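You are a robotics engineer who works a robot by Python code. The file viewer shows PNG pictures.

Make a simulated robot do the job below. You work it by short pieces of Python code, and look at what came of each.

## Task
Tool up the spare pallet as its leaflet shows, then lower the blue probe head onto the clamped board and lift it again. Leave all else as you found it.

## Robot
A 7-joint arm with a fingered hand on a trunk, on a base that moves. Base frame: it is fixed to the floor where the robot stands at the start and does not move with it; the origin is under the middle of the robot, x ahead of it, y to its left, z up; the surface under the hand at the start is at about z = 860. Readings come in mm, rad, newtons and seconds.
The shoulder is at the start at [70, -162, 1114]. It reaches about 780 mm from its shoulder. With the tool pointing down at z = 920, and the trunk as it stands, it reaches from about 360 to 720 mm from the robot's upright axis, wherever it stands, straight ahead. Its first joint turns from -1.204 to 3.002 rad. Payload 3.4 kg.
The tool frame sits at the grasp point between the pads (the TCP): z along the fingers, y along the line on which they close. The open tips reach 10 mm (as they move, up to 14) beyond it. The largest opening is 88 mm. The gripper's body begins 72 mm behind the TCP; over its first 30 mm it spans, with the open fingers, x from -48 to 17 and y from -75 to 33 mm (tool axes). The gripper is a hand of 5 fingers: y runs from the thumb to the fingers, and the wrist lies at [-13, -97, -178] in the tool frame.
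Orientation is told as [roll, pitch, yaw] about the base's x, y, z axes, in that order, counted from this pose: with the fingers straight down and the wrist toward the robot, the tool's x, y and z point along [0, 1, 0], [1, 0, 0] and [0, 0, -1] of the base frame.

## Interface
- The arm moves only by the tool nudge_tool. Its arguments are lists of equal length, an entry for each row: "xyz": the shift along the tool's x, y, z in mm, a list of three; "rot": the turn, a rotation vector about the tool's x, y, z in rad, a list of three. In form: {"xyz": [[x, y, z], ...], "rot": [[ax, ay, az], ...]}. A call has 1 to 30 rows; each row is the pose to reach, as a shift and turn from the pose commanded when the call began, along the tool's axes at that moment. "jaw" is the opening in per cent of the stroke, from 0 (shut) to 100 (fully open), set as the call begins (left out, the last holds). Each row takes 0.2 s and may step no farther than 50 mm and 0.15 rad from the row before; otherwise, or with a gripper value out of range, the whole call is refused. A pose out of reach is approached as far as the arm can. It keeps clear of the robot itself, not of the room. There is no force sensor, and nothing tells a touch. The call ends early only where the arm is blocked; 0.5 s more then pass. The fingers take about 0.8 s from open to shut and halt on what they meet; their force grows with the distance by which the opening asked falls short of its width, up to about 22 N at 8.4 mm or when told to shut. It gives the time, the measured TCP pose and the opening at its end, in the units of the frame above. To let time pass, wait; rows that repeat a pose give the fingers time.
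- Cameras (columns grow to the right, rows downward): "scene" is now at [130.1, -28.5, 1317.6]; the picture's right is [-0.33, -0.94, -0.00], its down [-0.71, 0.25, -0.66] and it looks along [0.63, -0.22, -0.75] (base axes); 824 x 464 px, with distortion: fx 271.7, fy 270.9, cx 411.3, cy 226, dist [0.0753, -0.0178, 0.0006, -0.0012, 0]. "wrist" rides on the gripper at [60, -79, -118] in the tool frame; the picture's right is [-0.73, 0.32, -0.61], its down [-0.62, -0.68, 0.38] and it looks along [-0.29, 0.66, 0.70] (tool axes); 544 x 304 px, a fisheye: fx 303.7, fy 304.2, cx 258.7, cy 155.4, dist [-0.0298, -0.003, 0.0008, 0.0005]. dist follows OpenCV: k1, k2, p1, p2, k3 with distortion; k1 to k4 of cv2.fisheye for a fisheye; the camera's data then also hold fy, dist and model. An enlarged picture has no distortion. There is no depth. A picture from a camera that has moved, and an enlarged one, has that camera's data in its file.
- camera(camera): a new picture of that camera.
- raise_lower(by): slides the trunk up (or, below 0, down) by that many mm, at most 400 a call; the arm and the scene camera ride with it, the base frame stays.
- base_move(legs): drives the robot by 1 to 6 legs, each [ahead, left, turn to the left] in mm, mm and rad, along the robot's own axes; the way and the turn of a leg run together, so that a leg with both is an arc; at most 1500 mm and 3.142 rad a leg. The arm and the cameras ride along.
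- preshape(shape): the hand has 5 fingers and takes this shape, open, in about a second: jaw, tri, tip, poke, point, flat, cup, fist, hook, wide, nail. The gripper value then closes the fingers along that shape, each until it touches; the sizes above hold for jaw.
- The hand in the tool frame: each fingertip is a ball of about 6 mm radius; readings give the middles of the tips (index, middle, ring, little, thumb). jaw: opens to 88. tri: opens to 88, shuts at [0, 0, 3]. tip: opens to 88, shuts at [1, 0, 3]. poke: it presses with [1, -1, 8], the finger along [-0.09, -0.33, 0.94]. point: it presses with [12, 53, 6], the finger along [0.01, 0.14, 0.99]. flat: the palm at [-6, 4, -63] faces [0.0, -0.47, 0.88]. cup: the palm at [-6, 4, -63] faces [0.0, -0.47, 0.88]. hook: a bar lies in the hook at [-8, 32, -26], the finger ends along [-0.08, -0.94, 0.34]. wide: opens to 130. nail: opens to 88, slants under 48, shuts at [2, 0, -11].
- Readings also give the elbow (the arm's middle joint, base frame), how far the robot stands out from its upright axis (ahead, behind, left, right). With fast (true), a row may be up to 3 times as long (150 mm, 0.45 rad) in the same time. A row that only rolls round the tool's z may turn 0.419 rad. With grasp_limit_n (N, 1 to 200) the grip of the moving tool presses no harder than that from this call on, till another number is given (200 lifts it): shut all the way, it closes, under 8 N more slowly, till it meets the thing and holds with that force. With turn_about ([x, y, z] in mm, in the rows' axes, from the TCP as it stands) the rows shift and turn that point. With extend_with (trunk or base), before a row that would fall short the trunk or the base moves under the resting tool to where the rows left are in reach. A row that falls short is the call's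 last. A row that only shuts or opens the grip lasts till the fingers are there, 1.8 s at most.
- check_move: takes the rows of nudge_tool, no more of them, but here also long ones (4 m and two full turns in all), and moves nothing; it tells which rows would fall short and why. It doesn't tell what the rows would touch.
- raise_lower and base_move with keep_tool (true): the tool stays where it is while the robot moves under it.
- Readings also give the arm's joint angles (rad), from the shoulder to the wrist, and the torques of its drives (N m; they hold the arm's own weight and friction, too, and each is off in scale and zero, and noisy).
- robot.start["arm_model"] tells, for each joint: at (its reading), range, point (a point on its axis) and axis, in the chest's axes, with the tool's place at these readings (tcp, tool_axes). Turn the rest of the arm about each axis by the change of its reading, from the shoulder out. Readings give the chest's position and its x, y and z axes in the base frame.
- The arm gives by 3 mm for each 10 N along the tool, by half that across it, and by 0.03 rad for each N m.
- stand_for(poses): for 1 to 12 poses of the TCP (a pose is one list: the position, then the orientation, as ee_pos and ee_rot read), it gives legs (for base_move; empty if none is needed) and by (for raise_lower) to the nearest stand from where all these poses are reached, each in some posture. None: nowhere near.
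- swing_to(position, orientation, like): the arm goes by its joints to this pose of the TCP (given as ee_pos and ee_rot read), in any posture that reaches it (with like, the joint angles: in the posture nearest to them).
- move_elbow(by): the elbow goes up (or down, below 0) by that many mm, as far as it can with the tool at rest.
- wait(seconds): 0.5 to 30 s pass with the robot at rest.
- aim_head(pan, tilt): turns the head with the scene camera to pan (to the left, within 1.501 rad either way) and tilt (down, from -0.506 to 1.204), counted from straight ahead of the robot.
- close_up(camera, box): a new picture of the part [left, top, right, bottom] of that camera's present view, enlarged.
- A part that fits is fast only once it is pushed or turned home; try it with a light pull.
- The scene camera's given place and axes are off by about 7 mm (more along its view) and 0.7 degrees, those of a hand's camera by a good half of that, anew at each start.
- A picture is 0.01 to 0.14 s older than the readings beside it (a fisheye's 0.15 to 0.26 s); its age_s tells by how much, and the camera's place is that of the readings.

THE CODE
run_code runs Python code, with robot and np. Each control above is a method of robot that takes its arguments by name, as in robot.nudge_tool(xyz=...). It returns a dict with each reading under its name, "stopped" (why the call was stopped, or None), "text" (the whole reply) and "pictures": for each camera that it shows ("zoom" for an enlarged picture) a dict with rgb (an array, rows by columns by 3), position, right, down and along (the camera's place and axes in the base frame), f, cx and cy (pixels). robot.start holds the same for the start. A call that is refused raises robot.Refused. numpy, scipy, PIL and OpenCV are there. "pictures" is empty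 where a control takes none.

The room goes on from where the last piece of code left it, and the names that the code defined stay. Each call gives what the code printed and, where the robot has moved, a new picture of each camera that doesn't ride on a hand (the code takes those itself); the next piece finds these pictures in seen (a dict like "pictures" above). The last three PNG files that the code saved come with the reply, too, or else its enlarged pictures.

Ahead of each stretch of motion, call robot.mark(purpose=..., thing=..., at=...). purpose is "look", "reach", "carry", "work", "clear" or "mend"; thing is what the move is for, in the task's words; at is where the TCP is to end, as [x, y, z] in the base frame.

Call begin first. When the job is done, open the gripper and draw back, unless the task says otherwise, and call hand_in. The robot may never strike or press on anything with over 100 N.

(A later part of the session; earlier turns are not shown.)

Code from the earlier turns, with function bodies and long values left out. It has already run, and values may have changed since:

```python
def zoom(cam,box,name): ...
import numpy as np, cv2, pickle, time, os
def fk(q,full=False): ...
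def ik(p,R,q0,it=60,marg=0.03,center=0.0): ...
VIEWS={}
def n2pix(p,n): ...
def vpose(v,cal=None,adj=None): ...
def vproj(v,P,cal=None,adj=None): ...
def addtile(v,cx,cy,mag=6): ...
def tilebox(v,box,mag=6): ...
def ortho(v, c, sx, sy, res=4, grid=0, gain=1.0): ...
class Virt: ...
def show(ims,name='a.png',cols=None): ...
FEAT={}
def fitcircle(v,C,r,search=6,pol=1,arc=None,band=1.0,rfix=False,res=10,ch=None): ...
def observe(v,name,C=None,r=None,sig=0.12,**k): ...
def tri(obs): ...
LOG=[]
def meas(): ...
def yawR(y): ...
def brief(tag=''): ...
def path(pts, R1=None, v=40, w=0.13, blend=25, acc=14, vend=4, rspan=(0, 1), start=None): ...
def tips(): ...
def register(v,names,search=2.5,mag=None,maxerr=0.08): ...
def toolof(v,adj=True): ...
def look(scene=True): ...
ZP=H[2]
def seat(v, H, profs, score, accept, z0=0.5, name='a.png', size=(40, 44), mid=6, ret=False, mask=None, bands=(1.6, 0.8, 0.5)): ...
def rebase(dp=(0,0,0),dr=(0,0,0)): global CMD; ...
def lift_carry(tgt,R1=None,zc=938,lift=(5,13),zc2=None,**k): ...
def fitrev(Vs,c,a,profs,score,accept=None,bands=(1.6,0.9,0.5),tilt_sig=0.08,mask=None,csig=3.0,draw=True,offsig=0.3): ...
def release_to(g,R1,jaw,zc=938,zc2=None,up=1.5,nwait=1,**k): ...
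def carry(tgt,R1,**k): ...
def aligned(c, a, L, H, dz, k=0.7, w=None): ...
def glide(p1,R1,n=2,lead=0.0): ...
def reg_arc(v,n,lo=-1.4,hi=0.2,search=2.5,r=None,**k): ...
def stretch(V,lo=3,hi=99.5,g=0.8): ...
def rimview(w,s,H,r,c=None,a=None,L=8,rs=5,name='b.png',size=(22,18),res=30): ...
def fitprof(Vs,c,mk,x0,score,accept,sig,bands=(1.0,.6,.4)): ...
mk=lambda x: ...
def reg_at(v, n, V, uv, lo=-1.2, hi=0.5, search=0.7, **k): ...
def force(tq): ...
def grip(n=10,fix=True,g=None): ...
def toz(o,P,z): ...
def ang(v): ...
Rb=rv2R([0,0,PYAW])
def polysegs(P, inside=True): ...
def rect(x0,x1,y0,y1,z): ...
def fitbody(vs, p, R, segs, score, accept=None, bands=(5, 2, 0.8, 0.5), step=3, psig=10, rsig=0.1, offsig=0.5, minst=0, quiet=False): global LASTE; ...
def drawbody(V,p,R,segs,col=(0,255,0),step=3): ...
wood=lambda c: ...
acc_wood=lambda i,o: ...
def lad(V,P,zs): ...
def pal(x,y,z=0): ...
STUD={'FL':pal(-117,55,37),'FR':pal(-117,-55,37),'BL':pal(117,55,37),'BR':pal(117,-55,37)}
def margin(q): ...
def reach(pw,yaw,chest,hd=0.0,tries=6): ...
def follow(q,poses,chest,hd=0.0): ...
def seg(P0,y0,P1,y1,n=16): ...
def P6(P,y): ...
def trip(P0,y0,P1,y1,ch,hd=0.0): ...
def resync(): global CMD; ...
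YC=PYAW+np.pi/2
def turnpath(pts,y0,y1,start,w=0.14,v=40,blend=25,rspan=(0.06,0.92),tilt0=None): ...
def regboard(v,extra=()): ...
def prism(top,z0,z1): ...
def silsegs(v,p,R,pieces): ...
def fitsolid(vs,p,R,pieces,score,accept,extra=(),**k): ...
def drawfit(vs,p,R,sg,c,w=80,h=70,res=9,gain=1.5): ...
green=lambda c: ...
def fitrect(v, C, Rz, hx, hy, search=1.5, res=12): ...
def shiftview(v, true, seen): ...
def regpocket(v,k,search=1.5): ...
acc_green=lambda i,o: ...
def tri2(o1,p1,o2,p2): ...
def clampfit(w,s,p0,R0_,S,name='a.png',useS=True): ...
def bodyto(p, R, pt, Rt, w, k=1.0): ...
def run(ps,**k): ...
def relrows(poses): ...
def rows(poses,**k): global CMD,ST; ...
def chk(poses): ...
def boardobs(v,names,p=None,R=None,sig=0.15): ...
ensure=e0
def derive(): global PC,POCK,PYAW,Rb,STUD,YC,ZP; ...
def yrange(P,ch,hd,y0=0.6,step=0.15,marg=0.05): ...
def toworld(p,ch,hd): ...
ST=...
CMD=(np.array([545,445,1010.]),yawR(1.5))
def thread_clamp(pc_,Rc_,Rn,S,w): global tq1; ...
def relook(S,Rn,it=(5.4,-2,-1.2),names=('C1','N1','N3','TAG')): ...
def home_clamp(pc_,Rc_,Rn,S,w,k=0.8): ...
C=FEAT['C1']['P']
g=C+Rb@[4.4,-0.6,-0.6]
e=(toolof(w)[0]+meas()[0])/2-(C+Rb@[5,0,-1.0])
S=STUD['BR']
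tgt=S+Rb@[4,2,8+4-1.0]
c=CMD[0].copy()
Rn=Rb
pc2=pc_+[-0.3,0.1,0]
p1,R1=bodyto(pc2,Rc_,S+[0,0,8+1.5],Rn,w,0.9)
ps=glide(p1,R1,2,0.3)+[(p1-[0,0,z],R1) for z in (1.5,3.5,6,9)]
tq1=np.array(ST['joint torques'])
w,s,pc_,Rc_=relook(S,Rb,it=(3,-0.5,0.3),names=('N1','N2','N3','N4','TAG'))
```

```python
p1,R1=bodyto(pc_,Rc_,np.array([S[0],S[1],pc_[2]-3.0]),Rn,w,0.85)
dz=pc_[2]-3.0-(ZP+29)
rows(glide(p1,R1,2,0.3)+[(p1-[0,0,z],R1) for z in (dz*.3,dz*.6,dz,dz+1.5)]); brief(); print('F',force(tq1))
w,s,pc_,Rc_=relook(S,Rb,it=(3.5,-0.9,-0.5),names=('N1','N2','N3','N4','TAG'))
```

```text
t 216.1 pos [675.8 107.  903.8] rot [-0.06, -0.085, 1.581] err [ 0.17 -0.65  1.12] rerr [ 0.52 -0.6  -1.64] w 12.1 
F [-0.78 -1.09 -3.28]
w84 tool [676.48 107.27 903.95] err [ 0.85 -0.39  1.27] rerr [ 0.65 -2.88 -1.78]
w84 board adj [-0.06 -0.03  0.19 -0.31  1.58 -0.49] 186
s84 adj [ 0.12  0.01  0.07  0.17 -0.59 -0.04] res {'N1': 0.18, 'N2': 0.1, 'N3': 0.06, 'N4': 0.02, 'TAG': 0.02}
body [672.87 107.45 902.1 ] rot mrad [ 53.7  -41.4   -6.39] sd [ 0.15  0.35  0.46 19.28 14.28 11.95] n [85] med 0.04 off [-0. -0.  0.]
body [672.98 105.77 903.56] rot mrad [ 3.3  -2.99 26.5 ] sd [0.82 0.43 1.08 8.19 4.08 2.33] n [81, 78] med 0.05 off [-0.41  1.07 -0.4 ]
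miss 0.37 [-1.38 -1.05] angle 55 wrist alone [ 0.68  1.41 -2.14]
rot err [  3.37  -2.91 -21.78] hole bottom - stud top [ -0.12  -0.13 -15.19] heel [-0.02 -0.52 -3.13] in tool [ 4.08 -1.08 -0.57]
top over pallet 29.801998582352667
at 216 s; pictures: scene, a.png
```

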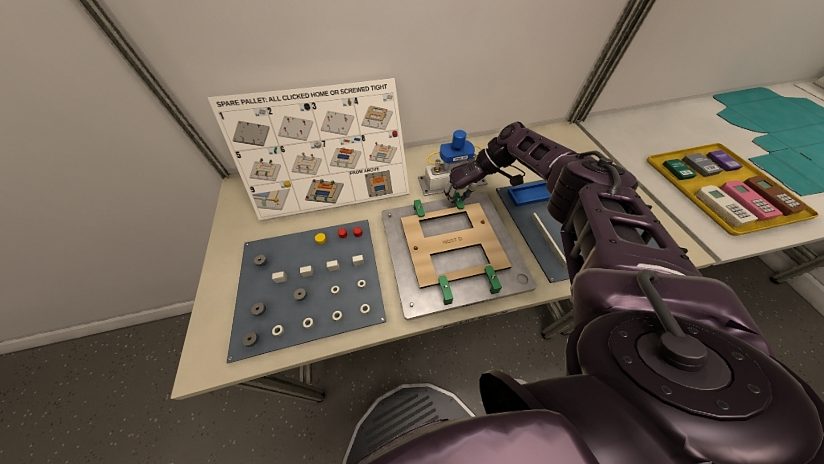

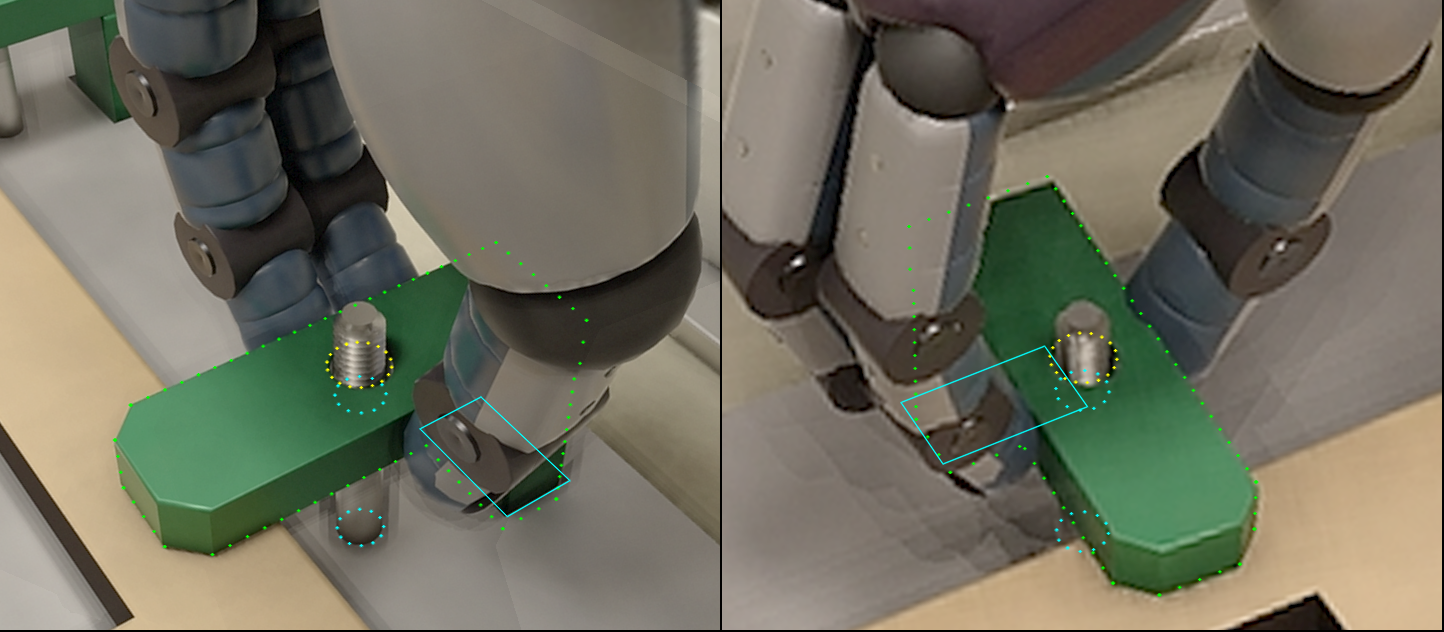

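```python
import inspect
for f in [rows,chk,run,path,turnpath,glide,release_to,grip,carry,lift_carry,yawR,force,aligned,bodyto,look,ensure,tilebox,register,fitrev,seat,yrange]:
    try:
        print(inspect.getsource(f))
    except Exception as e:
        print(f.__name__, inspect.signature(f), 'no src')
print(CMD, ST)
```

```text
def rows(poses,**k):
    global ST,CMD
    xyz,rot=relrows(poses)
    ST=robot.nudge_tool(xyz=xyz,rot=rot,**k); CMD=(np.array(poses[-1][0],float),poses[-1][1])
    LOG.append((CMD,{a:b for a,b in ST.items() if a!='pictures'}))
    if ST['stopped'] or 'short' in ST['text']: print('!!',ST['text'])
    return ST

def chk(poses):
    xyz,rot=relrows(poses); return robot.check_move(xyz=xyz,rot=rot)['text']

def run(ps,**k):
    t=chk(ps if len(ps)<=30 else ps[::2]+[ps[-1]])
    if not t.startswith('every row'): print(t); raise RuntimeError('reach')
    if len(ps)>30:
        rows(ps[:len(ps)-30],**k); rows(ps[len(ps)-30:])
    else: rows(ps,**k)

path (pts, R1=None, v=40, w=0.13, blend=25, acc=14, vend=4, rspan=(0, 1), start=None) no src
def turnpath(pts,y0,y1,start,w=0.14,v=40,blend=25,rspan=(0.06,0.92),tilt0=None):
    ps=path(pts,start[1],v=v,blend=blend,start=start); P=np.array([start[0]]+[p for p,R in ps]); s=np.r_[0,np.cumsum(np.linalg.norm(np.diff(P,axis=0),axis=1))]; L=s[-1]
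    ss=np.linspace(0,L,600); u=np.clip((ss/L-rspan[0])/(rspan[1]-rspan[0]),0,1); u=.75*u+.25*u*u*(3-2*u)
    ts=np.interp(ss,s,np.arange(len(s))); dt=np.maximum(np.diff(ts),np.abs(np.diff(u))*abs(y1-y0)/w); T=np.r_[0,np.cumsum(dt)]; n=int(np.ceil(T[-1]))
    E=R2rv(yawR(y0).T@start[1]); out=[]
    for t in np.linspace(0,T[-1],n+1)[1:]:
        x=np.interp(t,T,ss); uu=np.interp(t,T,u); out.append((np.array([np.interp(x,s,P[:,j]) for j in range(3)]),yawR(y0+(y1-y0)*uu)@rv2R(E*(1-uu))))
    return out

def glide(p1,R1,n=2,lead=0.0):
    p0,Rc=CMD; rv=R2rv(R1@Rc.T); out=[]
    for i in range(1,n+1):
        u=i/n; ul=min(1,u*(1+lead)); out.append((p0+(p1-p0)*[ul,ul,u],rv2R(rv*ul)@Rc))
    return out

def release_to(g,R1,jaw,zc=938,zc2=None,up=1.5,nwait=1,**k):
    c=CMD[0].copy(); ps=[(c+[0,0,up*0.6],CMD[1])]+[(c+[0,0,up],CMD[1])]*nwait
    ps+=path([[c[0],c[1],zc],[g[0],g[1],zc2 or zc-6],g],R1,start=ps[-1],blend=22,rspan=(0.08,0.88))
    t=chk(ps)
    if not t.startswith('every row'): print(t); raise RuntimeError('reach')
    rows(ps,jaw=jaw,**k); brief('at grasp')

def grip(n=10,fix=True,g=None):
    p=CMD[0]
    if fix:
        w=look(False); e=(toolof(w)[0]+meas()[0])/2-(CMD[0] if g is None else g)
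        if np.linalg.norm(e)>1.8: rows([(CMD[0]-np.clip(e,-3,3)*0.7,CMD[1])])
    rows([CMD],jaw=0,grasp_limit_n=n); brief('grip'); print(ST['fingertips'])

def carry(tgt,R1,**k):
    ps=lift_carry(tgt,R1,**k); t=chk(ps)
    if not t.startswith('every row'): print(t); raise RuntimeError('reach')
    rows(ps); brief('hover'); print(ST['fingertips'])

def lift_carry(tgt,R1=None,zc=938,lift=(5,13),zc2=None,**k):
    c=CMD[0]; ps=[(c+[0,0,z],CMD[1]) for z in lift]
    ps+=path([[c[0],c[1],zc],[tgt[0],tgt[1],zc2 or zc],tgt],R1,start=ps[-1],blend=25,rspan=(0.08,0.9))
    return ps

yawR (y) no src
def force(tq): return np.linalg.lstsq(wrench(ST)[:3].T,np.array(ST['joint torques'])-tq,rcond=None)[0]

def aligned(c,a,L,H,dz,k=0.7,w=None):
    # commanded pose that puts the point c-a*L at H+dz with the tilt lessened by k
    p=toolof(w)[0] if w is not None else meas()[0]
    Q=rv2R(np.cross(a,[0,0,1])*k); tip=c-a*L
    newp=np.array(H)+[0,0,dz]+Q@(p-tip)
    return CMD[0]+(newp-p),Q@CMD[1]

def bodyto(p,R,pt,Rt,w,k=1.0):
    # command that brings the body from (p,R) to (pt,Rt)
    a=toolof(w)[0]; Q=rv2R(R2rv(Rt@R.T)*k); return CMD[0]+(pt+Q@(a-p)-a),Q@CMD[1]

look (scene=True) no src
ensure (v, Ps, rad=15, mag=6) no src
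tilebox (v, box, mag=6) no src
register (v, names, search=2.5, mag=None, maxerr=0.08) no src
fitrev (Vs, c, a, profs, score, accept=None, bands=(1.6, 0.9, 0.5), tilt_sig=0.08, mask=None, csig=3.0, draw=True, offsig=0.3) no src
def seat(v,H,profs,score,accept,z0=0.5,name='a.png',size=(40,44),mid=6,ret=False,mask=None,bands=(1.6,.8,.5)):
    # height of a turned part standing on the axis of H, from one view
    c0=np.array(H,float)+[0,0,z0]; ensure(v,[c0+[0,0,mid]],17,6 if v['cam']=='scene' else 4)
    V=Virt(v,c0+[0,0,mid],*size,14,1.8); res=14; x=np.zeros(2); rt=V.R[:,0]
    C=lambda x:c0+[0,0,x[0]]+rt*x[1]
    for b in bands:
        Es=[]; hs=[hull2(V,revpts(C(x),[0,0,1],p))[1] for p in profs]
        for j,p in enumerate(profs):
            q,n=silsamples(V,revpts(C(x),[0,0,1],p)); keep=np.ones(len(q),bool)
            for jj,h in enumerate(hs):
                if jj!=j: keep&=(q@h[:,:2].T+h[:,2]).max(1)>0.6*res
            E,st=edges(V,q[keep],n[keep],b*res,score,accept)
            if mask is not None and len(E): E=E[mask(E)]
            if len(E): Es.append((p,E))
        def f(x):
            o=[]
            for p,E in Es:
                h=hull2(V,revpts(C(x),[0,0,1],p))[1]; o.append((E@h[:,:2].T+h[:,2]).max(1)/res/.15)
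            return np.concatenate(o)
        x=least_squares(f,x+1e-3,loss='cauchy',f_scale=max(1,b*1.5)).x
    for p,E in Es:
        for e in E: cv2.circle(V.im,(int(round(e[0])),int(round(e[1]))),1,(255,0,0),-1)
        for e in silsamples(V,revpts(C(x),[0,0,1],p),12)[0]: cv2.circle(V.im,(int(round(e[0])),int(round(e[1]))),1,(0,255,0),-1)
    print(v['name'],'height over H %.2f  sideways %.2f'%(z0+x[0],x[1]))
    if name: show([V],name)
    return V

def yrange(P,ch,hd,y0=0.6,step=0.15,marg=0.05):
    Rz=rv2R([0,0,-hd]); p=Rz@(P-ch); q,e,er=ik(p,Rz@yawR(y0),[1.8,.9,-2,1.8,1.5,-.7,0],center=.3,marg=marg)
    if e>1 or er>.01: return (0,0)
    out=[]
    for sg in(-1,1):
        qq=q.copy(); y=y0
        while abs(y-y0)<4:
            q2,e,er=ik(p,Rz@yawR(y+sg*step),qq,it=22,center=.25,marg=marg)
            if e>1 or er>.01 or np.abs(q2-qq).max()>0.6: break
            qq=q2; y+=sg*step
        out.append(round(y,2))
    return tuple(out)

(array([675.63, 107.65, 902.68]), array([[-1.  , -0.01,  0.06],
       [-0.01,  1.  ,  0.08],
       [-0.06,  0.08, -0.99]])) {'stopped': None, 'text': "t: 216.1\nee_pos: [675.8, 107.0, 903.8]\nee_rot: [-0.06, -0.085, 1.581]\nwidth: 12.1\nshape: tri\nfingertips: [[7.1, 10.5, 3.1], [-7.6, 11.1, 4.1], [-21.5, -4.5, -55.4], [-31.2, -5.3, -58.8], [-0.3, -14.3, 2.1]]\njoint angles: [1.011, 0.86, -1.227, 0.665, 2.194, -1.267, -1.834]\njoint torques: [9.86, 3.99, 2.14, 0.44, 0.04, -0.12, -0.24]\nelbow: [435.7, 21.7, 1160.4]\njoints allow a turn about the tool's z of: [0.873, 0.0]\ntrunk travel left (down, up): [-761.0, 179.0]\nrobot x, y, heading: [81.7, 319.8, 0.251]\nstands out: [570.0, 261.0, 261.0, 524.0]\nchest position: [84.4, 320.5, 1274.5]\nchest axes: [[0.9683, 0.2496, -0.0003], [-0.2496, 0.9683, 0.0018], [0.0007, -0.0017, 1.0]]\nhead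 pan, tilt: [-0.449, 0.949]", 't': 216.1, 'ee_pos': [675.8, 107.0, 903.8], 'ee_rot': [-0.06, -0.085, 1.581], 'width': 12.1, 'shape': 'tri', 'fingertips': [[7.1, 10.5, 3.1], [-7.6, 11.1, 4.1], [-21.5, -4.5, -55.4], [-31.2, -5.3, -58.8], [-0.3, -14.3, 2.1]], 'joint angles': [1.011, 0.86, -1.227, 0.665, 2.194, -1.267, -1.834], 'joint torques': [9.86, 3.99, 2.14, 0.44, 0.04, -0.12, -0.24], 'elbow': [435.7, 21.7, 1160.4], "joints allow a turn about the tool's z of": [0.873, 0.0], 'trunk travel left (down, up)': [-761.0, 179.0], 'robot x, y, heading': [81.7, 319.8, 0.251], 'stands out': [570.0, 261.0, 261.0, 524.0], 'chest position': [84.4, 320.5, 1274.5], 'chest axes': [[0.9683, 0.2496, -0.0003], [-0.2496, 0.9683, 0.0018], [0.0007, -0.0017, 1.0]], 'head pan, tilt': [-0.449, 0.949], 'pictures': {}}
at 216 s; pictures: none, as the robot has not moved
```

```python
w,s=look()
print(s.keys())
print({k:(np.round(v,2) if not isinstance(v,dict) else v) for k,v in FEAT.items() if k[0] in 'NT'})
print(STUD)
from PIL import Image
Image.fromarray(s['rgb']).resize((1648,928)).save('s.png')
Image.fromarray(w['rgb']).resize((1088,608)).save('w.png')
Ns=[np.array(FEAT[n],float)[:3] if not isinstance(FEAT[n],dict) else FEAT[n] for n in ['N1','N2','N3','N4']]
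print(Ns)
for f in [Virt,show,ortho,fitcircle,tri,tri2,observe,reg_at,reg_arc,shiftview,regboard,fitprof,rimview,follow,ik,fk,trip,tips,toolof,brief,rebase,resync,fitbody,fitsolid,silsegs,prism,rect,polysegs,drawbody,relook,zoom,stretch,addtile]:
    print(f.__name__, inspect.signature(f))
```

```text
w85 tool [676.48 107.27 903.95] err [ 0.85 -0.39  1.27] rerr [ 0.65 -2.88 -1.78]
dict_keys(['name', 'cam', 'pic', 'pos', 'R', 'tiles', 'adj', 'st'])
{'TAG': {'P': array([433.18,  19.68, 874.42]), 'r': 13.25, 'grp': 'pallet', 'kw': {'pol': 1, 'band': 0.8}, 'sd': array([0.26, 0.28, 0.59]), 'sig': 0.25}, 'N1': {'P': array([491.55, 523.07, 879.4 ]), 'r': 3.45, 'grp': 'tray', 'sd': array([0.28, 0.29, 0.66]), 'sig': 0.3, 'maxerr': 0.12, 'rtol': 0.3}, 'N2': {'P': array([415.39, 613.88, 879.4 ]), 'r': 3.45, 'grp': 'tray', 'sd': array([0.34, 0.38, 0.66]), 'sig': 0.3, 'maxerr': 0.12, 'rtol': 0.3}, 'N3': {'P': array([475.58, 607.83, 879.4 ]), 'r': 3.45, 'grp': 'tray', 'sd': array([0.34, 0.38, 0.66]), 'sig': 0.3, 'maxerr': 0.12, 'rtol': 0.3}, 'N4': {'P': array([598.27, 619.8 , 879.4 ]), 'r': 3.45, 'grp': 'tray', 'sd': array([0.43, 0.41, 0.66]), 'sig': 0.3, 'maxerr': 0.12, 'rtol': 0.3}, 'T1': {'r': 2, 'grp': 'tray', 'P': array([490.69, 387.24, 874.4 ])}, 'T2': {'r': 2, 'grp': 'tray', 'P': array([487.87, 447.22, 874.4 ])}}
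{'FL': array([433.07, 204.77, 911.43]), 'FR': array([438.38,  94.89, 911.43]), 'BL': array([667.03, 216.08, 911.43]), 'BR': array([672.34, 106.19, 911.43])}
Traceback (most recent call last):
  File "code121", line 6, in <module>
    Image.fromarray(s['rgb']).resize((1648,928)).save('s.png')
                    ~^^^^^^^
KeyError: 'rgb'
at 216 s; pictures: none, as the robot has not moved
```

```python
Image.fromarray(s['pic']['rgb']).resize((1648,928)).save('s.png')
Image.fromarray(w['pic']['rgb']).resize((1088,608)).save('w.png')
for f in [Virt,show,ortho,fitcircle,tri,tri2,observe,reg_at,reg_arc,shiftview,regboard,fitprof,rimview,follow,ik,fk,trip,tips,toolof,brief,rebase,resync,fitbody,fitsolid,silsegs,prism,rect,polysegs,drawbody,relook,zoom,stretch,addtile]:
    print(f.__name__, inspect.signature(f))
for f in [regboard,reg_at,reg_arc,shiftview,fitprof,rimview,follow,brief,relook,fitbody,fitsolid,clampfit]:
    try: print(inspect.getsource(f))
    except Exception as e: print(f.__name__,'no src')
```

```text
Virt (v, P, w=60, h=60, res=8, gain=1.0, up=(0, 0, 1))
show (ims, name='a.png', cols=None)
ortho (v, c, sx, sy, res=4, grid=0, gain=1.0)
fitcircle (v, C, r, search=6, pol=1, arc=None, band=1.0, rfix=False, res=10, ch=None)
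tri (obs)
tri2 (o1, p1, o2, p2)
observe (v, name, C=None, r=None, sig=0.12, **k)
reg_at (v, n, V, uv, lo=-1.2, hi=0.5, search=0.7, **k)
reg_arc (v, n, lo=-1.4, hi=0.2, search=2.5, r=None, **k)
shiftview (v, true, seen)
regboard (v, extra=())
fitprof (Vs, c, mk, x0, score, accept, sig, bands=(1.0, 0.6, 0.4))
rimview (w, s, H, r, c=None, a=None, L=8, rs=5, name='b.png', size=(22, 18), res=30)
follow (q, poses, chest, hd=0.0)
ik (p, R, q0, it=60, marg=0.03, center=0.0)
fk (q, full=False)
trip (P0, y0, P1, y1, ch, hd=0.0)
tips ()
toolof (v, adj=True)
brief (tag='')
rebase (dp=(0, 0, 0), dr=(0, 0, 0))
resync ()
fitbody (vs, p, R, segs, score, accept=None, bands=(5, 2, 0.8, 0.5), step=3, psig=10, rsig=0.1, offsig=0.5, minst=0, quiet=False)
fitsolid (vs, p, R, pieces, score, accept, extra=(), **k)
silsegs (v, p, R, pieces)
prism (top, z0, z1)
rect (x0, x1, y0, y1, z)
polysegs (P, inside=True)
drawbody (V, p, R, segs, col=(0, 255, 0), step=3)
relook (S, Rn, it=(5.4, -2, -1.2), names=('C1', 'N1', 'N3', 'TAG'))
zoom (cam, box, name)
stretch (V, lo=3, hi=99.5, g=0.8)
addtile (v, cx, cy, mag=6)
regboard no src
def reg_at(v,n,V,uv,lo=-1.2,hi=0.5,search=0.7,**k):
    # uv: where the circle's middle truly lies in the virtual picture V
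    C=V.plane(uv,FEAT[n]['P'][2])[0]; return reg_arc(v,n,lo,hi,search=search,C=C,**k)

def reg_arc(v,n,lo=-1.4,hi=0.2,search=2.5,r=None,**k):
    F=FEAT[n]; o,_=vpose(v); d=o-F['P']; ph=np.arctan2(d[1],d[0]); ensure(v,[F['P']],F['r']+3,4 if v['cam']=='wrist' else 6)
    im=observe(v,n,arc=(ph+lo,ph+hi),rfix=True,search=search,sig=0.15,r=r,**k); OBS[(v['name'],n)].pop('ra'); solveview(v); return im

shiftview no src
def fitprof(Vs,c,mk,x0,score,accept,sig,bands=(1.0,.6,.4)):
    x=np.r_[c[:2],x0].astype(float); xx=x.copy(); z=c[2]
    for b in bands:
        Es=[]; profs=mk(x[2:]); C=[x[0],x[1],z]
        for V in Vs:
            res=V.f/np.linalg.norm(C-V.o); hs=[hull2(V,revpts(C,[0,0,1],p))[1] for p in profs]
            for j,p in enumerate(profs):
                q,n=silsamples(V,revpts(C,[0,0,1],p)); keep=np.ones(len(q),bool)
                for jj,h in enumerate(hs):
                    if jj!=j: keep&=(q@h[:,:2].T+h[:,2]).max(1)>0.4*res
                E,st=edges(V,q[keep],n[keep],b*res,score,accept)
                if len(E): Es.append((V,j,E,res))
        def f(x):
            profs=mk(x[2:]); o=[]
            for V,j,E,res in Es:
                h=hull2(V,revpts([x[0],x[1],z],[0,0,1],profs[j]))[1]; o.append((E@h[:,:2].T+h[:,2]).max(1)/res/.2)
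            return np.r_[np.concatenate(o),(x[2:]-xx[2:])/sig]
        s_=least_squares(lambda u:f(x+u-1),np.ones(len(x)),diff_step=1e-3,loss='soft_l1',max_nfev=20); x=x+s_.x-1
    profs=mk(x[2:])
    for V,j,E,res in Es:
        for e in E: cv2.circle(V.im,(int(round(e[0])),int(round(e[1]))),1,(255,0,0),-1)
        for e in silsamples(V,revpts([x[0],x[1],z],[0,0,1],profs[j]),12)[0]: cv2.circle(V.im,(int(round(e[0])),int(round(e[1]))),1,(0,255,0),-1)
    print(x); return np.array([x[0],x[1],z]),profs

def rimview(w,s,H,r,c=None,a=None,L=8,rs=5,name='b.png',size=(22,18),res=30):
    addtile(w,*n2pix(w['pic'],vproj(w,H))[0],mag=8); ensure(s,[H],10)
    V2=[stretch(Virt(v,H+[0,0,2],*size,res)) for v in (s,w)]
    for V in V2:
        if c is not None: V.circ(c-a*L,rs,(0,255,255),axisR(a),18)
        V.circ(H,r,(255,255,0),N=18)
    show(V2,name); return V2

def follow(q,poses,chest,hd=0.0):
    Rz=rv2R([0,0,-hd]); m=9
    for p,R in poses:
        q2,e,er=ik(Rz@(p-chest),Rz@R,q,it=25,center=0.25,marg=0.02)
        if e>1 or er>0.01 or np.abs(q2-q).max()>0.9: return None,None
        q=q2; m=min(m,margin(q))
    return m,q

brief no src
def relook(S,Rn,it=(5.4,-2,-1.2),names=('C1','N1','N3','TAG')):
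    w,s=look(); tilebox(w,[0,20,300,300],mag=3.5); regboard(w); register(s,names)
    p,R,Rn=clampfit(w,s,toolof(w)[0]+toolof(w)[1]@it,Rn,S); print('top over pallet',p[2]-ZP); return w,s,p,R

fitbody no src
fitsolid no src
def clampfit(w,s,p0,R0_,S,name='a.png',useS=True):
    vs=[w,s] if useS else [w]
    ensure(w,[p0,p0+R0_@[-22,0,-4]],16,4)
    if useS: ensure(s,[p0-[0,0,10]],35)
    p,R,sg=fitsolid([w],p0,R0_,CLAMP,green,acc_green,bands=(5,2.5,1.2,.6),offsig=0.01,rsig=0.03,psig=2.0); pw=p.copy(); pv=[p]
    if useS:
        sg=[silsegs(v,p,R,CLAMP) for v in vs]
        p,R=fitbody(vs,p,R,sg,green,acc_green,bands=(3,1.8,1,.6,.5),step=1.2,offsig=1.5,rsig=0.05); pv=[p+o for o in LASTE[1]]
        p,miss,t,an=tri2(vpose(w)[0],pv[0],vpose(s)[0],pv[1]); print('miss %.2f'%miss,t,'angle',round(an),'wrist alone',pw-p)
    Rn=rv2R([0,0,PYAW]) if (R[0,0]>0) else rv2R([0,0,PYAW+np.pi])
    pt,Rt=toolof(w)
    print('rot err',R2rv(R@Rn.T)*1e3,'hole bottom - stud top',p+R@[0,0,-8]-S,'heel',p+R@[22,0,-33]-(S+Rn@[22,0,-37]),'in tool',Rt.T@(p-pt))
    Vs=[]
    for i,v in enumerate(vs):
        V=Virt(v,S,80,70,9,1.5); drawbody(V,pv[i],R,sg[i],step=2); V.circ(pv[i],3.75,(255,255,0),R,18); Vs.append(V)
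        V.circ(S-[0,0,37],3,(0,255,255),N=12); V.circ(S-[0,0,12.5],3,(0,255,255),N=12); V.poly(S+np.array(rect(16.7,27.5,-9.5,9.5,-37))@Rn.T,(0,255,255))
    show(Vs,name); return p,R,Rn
at 216 s; pictures: s.png, w.png
```

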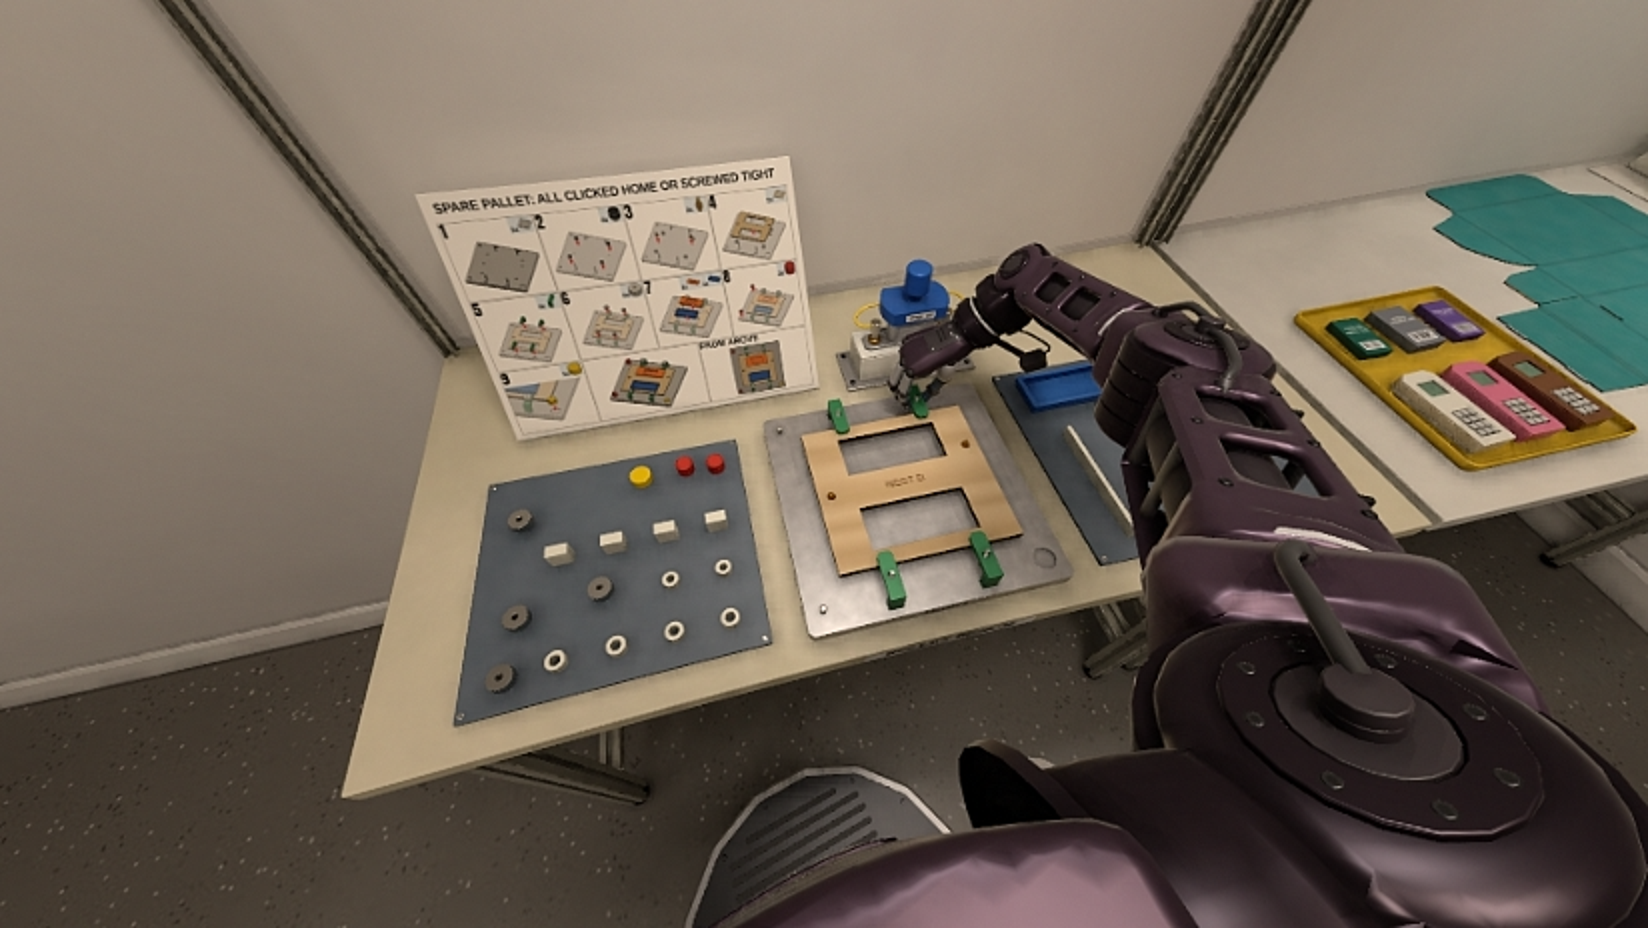

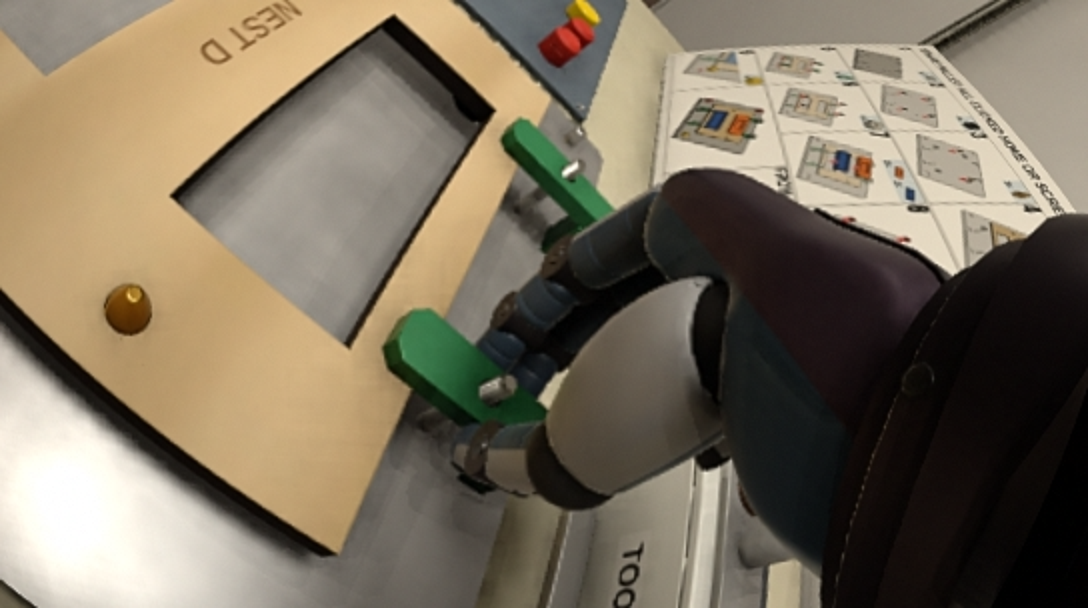

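```python
register(s,['N1','N2','N3','N4','TAG'])
Vs=[]
for n in ['N1','N2','N3','N4']:
    P=FEAT[n]['P']; ensure(s,[P-[0,0,6]],20)
    V=stretch(Virt(s,P-[0,0,6],44,40,12)); V.circ(P,13,(0,255,0),N=24); V.circ(P,3.45,(0,255,0),N=12); Vs.append(V)
show(Vs,'a.png',2)
# earlier views of the nuts from other directions
print([ (k,np.round(vpose(v)[0])) for k,v in VIEWS.items()][:100])
```

```text
s85 adj [ 0.12  0.01  0.07  0.17 -0.59 -0.04] res {'N1': 0.17, 'N2': 0.1, 'N3': 0.06, 'N4': 0.01, 'TAG': 0.02}
[('s0', array([ 137.,  -26., 1314.])), ('s1', array([ 132.,   54., 1328.])), ('w1', array([ 351.,  140., 1180.])), ('s2', array([ 203.,  440., 1319.])), ('w2', array([ 411.,  576., 1181.])), ('w3', array([ 334.,  353., 1050.])), ('s3', array([ 203.,  439., 1319.])), ('w4', array([ 332.,  354., 1007.])), ('s4', array([ 203.,  439., 1320.])), ('w11', array([ 525.,  216., 1025.])), ('s11', array([ 204.,  439., 1318.])), ('w12', array([ 523.,  217., 1015.])), ('s12', array([ 204.,  439., 1318.])), ('w13', array([ 522.,  217., 1007.])), ('s13', array([ 203.,  439., 1318.])), ('w14', array([ 522.,  218., 1009.])), ('s14', array([ 204.,  439., 1317.])), ('w15', array([ 522.,  217., 1006.])), ('s15', array([ 201.,  440., 1318.])), ('w16', array([ 522.,  216., 1008.])), ('s16', array([ 204.,  439., 1319.])), ('w17', array([ 525.,  215., 1011.])), ('s17', array([ 204.,  439., 1319.])), ('w18', array([ 524.,  214., 1007.])), ('s18', array([ 200.,  439., 1319.])), ('w19', array([ 524.,  216., 1012.])), ('s19', array([ 204.,  439., 1319.])), ('w20', array([ 524.,  215., 1012.])), ('s20', array([ 204.,  439., 1319.])), ('w21', array([ 523.,  216., 1004.])), ('s21', array([ 199.,  440., 1320.])), ('w22', array([ 525.,  213., 1010.])), ('s22', array([ 204.,  439., 1320.])), ('w23', array([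 330.,  411., 1008.])), ('s23', array([ 203.,  440., 1319.])), ('w24', array([ 531.,   58., 1020.])), ('s24', array([ 204.,  438., 1316.])), ('w25', array([ 529.,   62., 1020.])), ('s25', array([ 204.,  438., 1316.])), ('w26', array([ 530.,   61., 1007.])), ('s26', array([ 203.,  438., 1316.])), ('w27', array([ 327.,  471., 1008.])), ('w28', array([ 379.,   71., 1022.])), ('s28', array([ 203.,  438., 1318.])), ('w29', array([ 388.,   72., 1022.])), ('s29', array([ 203.,  438., 1318.])), ('w30', array([ 385.,   74., 1018.])), ('s30', array([ 201.,  439., 1319.])), ('w31', array([ 384.,   76., 1019.])), ('s31', array([ 202.,  438., 1318.])), ('w32', array([ 384.,   75., 1010.])), ('s32', array([ 203.,  438., 1318.])), ('w33', array([ 331.,  520., 1006.])), ('w34', array([ 381.,  194., 1018.])), ('s34', array([ 203.,  438., 1319.])), ('w35', array([ 380.,  194., 1007.])), ('s35', array([ 203.,  439., 1319.])), ('w36', array([ 399.,  342., 1007.])), ('w37', array([ 399.,  341., 1008.])), ('s37', array([ 204.,  439., 1321.])), ('w38', array([ 499.,   22., 1021.])), ('s38', array([ 203.,  438., 1315.])), ('w39', array([ 493.,   20., 1016.])), ('s39', array([ 203.,  438., 1315.])), ('w40', array([ 494.,   19., 1009.])), ('s40', array([ 202.,  439., 1315.])), ('w41', array([ 493.,   22., 1005.])), ('s41', array([ 201.,  439., 1316.])), ('w42', array([ 498.,   21., 1012.])), ('s42', array([ 203.,  438., 1315.])), ('w43', array([ 498.,   19., 1007.])), ('s43', array([ 201.,  438., 1316.])), ('w44', array([ 499.,   19., 1011.])), ('s44', array([ 204.,  437., 1315.])), ('w45', array([ 498.,   21., 1013.])), ('s45', array([ 203.,  438., 1315.])), ('w46', array([ 498.,   21., 1007.])), ('s46', array([ 204.,  438., 1315.])), ('w47', array([ 495.,   13., 1003.])), ('s47', array([ 200.,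  440., 1322.])), ('w48', array([ 497.,   14., 1005.])), ('s48', array([ 204.,  437., 1321.])), ('w49', array([ 499.,   14., 1005.])), ('s49', array([ 203.,  438., 1321.])), ('w50', array([ 396.,  402., 1009.])), ('w51', array([ 456.,  203., 1019.])), ('s51', array([ 203.,  439., 1321.])), ('w52', array([ 460.,  199., 1019.])), ('s52', array([ 203.,  438., 1321.])), ('w53', array([ 459.,  200., 1013.])), ('s53', array([ 203.,  439., 1322.])), ('w54', array([ 458.,  200., 1006.])), ('s54', array([ 201.,  439., 1318.])), ('w55', array([ 460.,  196., 1006.])), ('s55', array([ 200.,  439., 1318.])), ('w56', array([ 461.,  196., 1006.])), ('s56', array([ 203.,  439., 1318.])), ('w57', array([ 498.,   22., 1008.])), ('w58', array([ 498.,   21., 1009.])), ('s58', array([ 203.,  438., 1316.]))]
at 216 s; pictures: a.png
```

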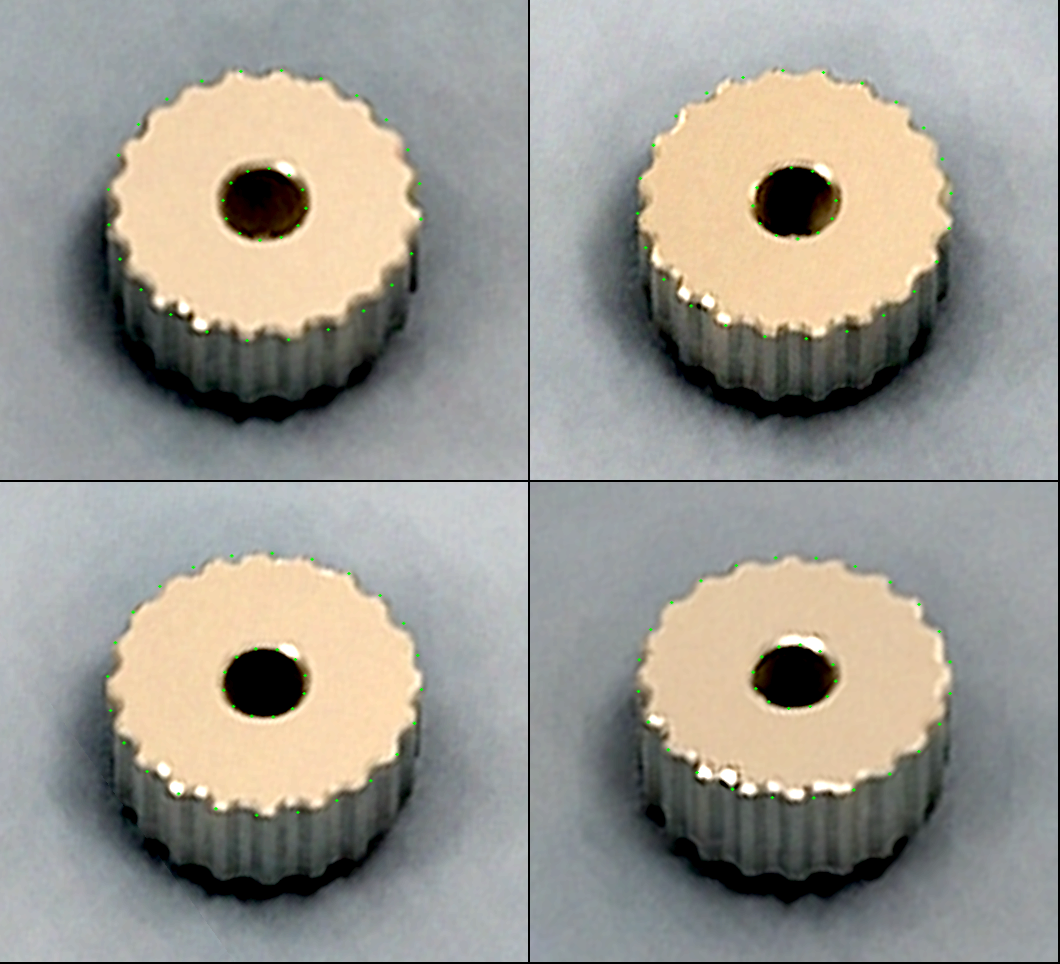

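```python
Vs=[]
for k,v in VIEWS.items():
    if v['cam']!='wrist': continue
    o,R=vpose(v)[:2]
    for n in ['N1','N2','N3','N4']:
        P=FEAT[n]['P']; d=P-o; el=np.degrees(np.arctan2(-d[2],np.hypot(d[0],d[1])))
        try: px=n2pix(v['pic'],vproj(v,P))[0]
        except Exception: continue
        if 0<px[0]<544 and 0<px[1]<304 and np.linalg.norm(d)<330: print(k,n,round(el),round(np.linalg.norm(d)),px.round(),len(v['tiles']))
r=robot.close_up(camera='scene',box=[286,136,326,180]); Image.fromarray(r['pictures']['zoom']['rgb']).save('b.png')
r=robot.close_up(camera='scene',box=[298,172,350,206]); Image.fromarray(r['pictures']['zoom']['rgb']).save('c.png')
```

```text
w2 N1 72 316 [142. 247.] 30
w2 N2 83 304 [ 28. 253.] 30
w2 N3 77 310 [ 66. 208.] 30
w3 N1 36 288 [242.  68.] 6
w4 N1 29 266 [272.  41.] 5
w23 N1 33 235 [291.  97.] 2
w23 N3 28 276 [255.  15.] 2
w27 N1 37 216 [314. 172.] 0
w27 N2 38 212 [204.  42.] 0
w27 N3 33 240 [272.  69.] 0
w33 N1 38 205 [334. 274.] 0
w33 N2 45 179 [229. 121.] 0
w33 N3 37 211 [303. 152.] 0
w33 N4 24 312 [385. 168.] 0
w36 N1 32 240 [236.  29.] 0
w37 N1 32 242 [235.  29.] 2
w50 N1 40 202 [240.  94.] 0
w50 N3 30 256 [221.   7.] 0
w50 N4 24 325 [321.  54.] 0
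w66 N4 72 287 [143. 242.] 0
w67 N1 71 145 [ 72. 178.] 5
w67 N2 40 214 [98.  3.] 5
w67 N3 46 190 [152.  64.] 5
w67 N4 40 212 [296. 181.] 5
w71 N1 53 170 [137. 100.] 1
w71 N3 36 232 [196.  25.] 1
w71 N4 33 251 [312. 127.] 1
w75 N1 49 245 [163.  89.] 0
w75 N3 37 308 [202.  36.] 0
w75 N4 35 324 [292. 113.] 0
w76 N1 58 298 [152. 141.] 0
w77 N1 40 210 [191.  49.] 1
w77 N3 28 282 [229.   1.] 1
w77 N4 27 299 [325.  88.] 1
w81 N1 32 262 [228.  22.] 1
at 216 s; pictures: b.png, c.png
```

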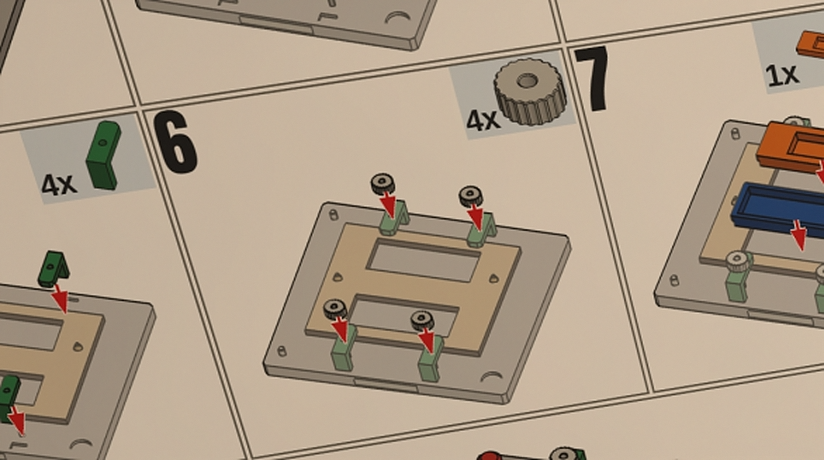

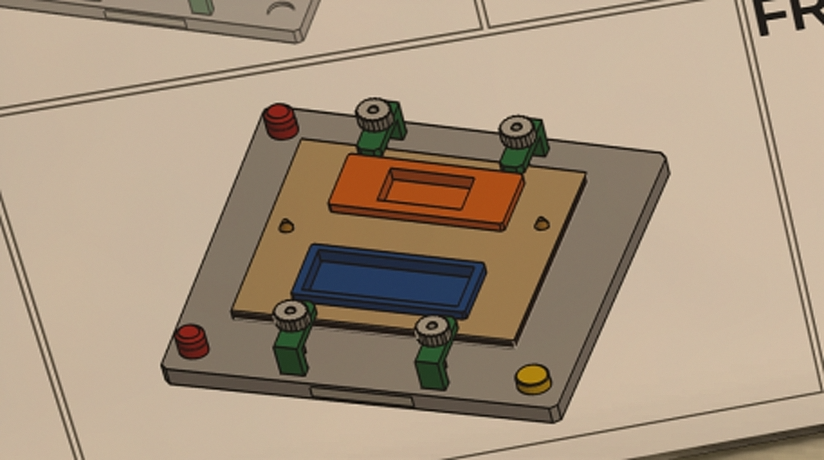

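```python
Vs=[]
for k,n in [('w4','N1'),('w23','N1'),('w37','N1'),('w67','N3'),('w67','N4'),('w81','N1')]:
    v=VIEWS[k]; P=FEAT[n]['P']
    V=stretch(Virt(v,P-[0,0,7],44,34,10)); V.circ(P,13,(0,255,0),N=24); V.circ(P-[0,0,10],13,(0,255,255),N=24);V.circ(P-[0,0,15],6,(255,0,255),N=24); Vs.append(V)
show(Vs,'a.png',3)
```

```text
at 216 s; pictures: a.png
```

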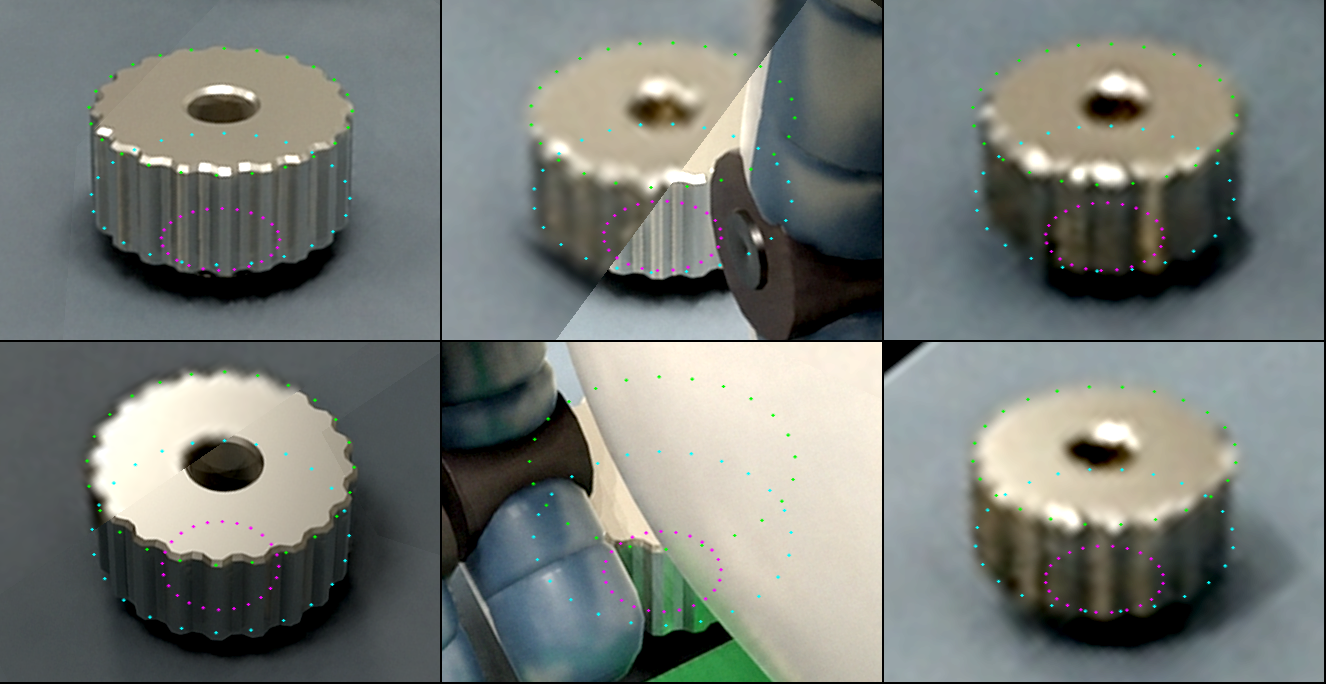

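```python
seenw=set()
for c,st in LOG:
    if st.get('shape')=='tri':
        k=round(st['width']/3)
        if k not in seenw:
            seenw.add(k); f=np.array(st['fingertips']); print(st['width'],f[0],f[1],f[4])
ch=np.array(ST['chest position']); hd=ST['robot x, y, heading'][2]
for n,S in STUD.items(): print(n,yrange(S+[0,0,8],ch,hd,y0=1.2))
for n in ['N1','N2','N3','N4']: print(n,yrange(FEAT[n]['P']-[0,0,1],ch,hd,y0=0.8))
print(robot.start['arm_model'])
```

```text
40.0 [ 7.1 25.7  4.3] [-6.5 25.7  2.9] [ -0.2 -27.    2.6]
34.3 [ 6.7 22.   2.6] [-7.1 22.8  2.6] [  0.5 -23.2   2.2]
12.8 [ 6.3 10.8  3.4] [-8.3 10.5  2.5] [  1.2 -13.3   1.7]
25.1 [ 8.  17.5  3.4] [-7.5 18.7  2.9] [ -0.1 -19.1   1.8]
30.5 [ 6.8 19.7  3.2] [-7.2 20.7  3.7] [  0.3 -22.6   2.6]
8.9 [12.4  8.8  2.3] [-9.3  8.4  3.1] [ -2.1 -12.4   0.5]
34.8 [ 7.5 23.5  3.3] [-7.9 23.2  2.8] [ -0.2 -24.    1.6]
17.6 [ 7.6 12.6  3.7] [-7.7 13.2  3.2] [  0.5 -17.4   2.3]
14.3 [ 7.7 10.   4.5] [-9.  11.1  3.4] [ -0.1 -14.8   1.2]
22.4 [ 8.1 17.3  3. ] [-8.6 17.4  2.9] [  0.6 -18.3   1.3]
7.0 [ 8.2 10.   2.8] [-7.6  2.5  0.5] [ 0.1 -9.3  0.8]
27.4 [ 7.3 18.2  3.3] [-6.8 17.8  3.6] [  0.1 -21.6   3.3]
66.8 [ 7.5 38.6  3.7] [-6.  38.1  2.4] [  0.2 -40.    3. ]
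60.7 [ 8.  35.1  3.6] [-6.5 35.5  2.3] [ -0.4 -35.6   3.3]
FL (0.6, 4.65)
FR (1.05, 3.9)
BL (-1.65, 1.95)
BR (-1.8, 1.65)
N1 (-0.55, 2.9)
N2 (0.35, 2.75)
N3 (0.05, 2.45)
N4 (0.2, 1.4)
{'at': [2.17625, 0.17052, -1.74969, 1.91498, 1.46939, -1.41005, 1.75807], 'range': [[-1.15192, 2.96706], [-0.40143, 2.56563], [-2.56563, 2.56563], [0.03491, 2.51327], [-2.86234, 2.86234], [-1.41372, 1.41372], [-3.00197, 3.00197]], 'point': [[69.2, -94.3, 0.1], [69.2, -160.8, 0.2], [144.2, -176.5, 52.2], [326.2, -185.4, 172.2], [346.1, -99.6, 166.9], [337.5, 72.6, 124.6], [370.6, 72.5, 80.7]], 'axis': [[0.0, -1.0, 0.0008], [0.5698, -0.0006, -0.8218], [0.8099, -0.1692, 0.5617], [-0.5359, 0.176, 0.8257], [-0.0487, 0.9699, -0.2384], [0.7843, 0.185, 0.5922], [0.6027, -0.0007, -0.7979]], 'slides': [False, False, False, False, False, False, False], 'tcp': [434.6, 85.0, -53.2], 'tool_axes': [[0.0015, 1.0, 0.0002], [1.0, -0.0015, 0.0011], [0.0011, 0.0002, -1.0]]}
at 216 s; pictures: none, as the robot has not moved
```

```python
q0=np.array(ST['joint angles'])
N=FEAT['N1']['P']; g=N+[0,0,-1.3]
for yp in (1.6,2.0,2.4):
    c=CMD[0]; ps=[(c+[0,0,2],CMD[1])]
    ps+=path([[c[0],c[1],945],[g[0],g[1],935],g],yawR(yp),start=ps[-1],blend=22,rspan=(0.08,0.88))
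    m,q=follow(q0,ps,ch,hd); print(yp,len(ps),m,None if q is None else q.round(2))
    if q is None: continue
    S=STUD['FL']; t=S+[0,0,18]
    for y1 in (4.0,4.5):
        st=(g+[0,0,13],yawR(yp))
        p2=turnpath([[g[0],g[1],945],[t[0],t[1],948],t],yp,y1,st)
        m,q2=follow(q,p2,ch,hd); print('  ',y1,len(p2),m,None if q2 is None else q2.round(2))
        if q2 is not None:
            qq=q2
            for y in np.arange(y1,0.5,-0.4):
                for yy in np.linspace(y,y-0.4,4)[1:]:
                    m,qn=follow(qq,[(S+[0,0,10],yawR(yy))],ch,hd)
                    if qn is None: break
                    qq=qn
                if qn is None: print('      stop',yy); break
                if yp==2.0 and y1==4.5: print('      ',round(yy,2),qq.round(2))
```

```text
1.6 18 0.10766708746535247 [ 0.95  0.32 -1.45  1.51  1.12 -0.82 -0.22]
   4.0 22 0.034606760871044306 [ 1.66  0.63 -2.35  2.01  1.77 -1.37 -2.51]
      stop 0.4000000000000007
   4.5 25 0.022010080247113928 [ 1.73  0.47 -2.5   2.15  1.55 -1.34 -2.67]
2.0 18 0.10766708746535247 [ 1.01  0.25 -1.47  1.31  1.55 -0.93 -0.88]
   4.0 19 0.03458069438190514 [ 1.66  0.63 -2.35  2.01  1.77 -1.37 -2.51]
      stop 0.4000000000000007
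   4.5 22 0.020000000000000018 [ 1.73  0.47 -2.5   2.15  1.55 -1.34 -2.67]
       4.1 [ 1.65  0.59 -2.38  2.02  1.71 -1.36 -2.54]
       3.7 [ 1.58  0.72 -2.25  1.94  1.84 -1.37 -2.38]
       3.3 [ 1.48  0.87 -2.1   1.89  1.91 -1.34 -2.17]
       2.9 [ 1.34  1.01 -1.91  1.89  1.94 -1.27 -1.94]
       2.5 [ 1.15  1.15 -1.69  1.94  1.91 -1.14 -1.67]
       2.1 [ 0.92  1.26 -1.47  2.02  1.84 -0.95 -1.36]
       1.7 [ 0.72  1.36 -1.32  2.14  1.65 -0.7  -0.94]
       1.3 [ 0.54  1.42 -1.23  2.26  1.13 -0.52 -0.21]
       0.9 [ 0.32  1.42 -1.08  2.39  0.46 -0.63  0.67]
       0.5 [ 0.19  1.33 -1.    2.49  0.16 -0.99  1.17]
2.4 18 0.10766708746535247 [ 1.1   0.12 -1.55  1.04  1.84 -1.13 -1.42]
   4.0 16 0.033044152794396986 [ 1.66  0.63 -2.35  2.01  1.77 -1.37 -2.51]
      stop 0.4000000000000007
   4.5 20 0.020000000000000018 [ 1.73  0.47 -2.5   2.15  1.55 -1.34 -2.67]
at 216 s; pictures: none, as the robot has not moved
```

```python
g=FEAT['N1']['P']+[0,0,-1.2]
robot.mark(purpose='reach',thing='thumb nut',at=list(map(float,g)))
release_to(g,yawR(2.0),47,zc=945,zc2=935,up=2.5)
print(ST['fingertips'],ST['joint angles'])
w,s=look()
P=FEAT['N1']['P']
ensure(w,[P],20,4); ensure(s,[P],25)
Vs=[stretch(Virt(v,P-[0,0,3],70,60,9)) for v in (s,w)]
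for V in Vs: V.circ(P,13,(0,255,0),N=24); V.circ(P,3.45,(0,255,0),N=12)
show(Vs,'a.png')
Image.fromarray(w['pic']['rgb']).resize((1088,608)).save('w.png')
```

```text
at grasp t 220.1 pos [492.5 523.8 878.9] rot [0.003, -0.001, 1.999] err [0.95 0.73 0.7 ] rerr [-0.34  3.14 -1.  ] w 41.8 
[[6.8, 26.2, 3.6], [-6.7, 27.6, 2.0], [-20.3, -6.5, -45.8], [-30.9, -7.6, -52.2], [0.0, -28.7, 2.6]] [1.101, 0.257, -1.614, 1.318, 1.66, -0.824, -0.873]
w86 tool [491.71 523.75 876.83] err [ 0.16  0.68 -1.36] rerr [ 1.11  1.45 -0.72]
at 220 s; pictures: scene, a.png, w.png
```

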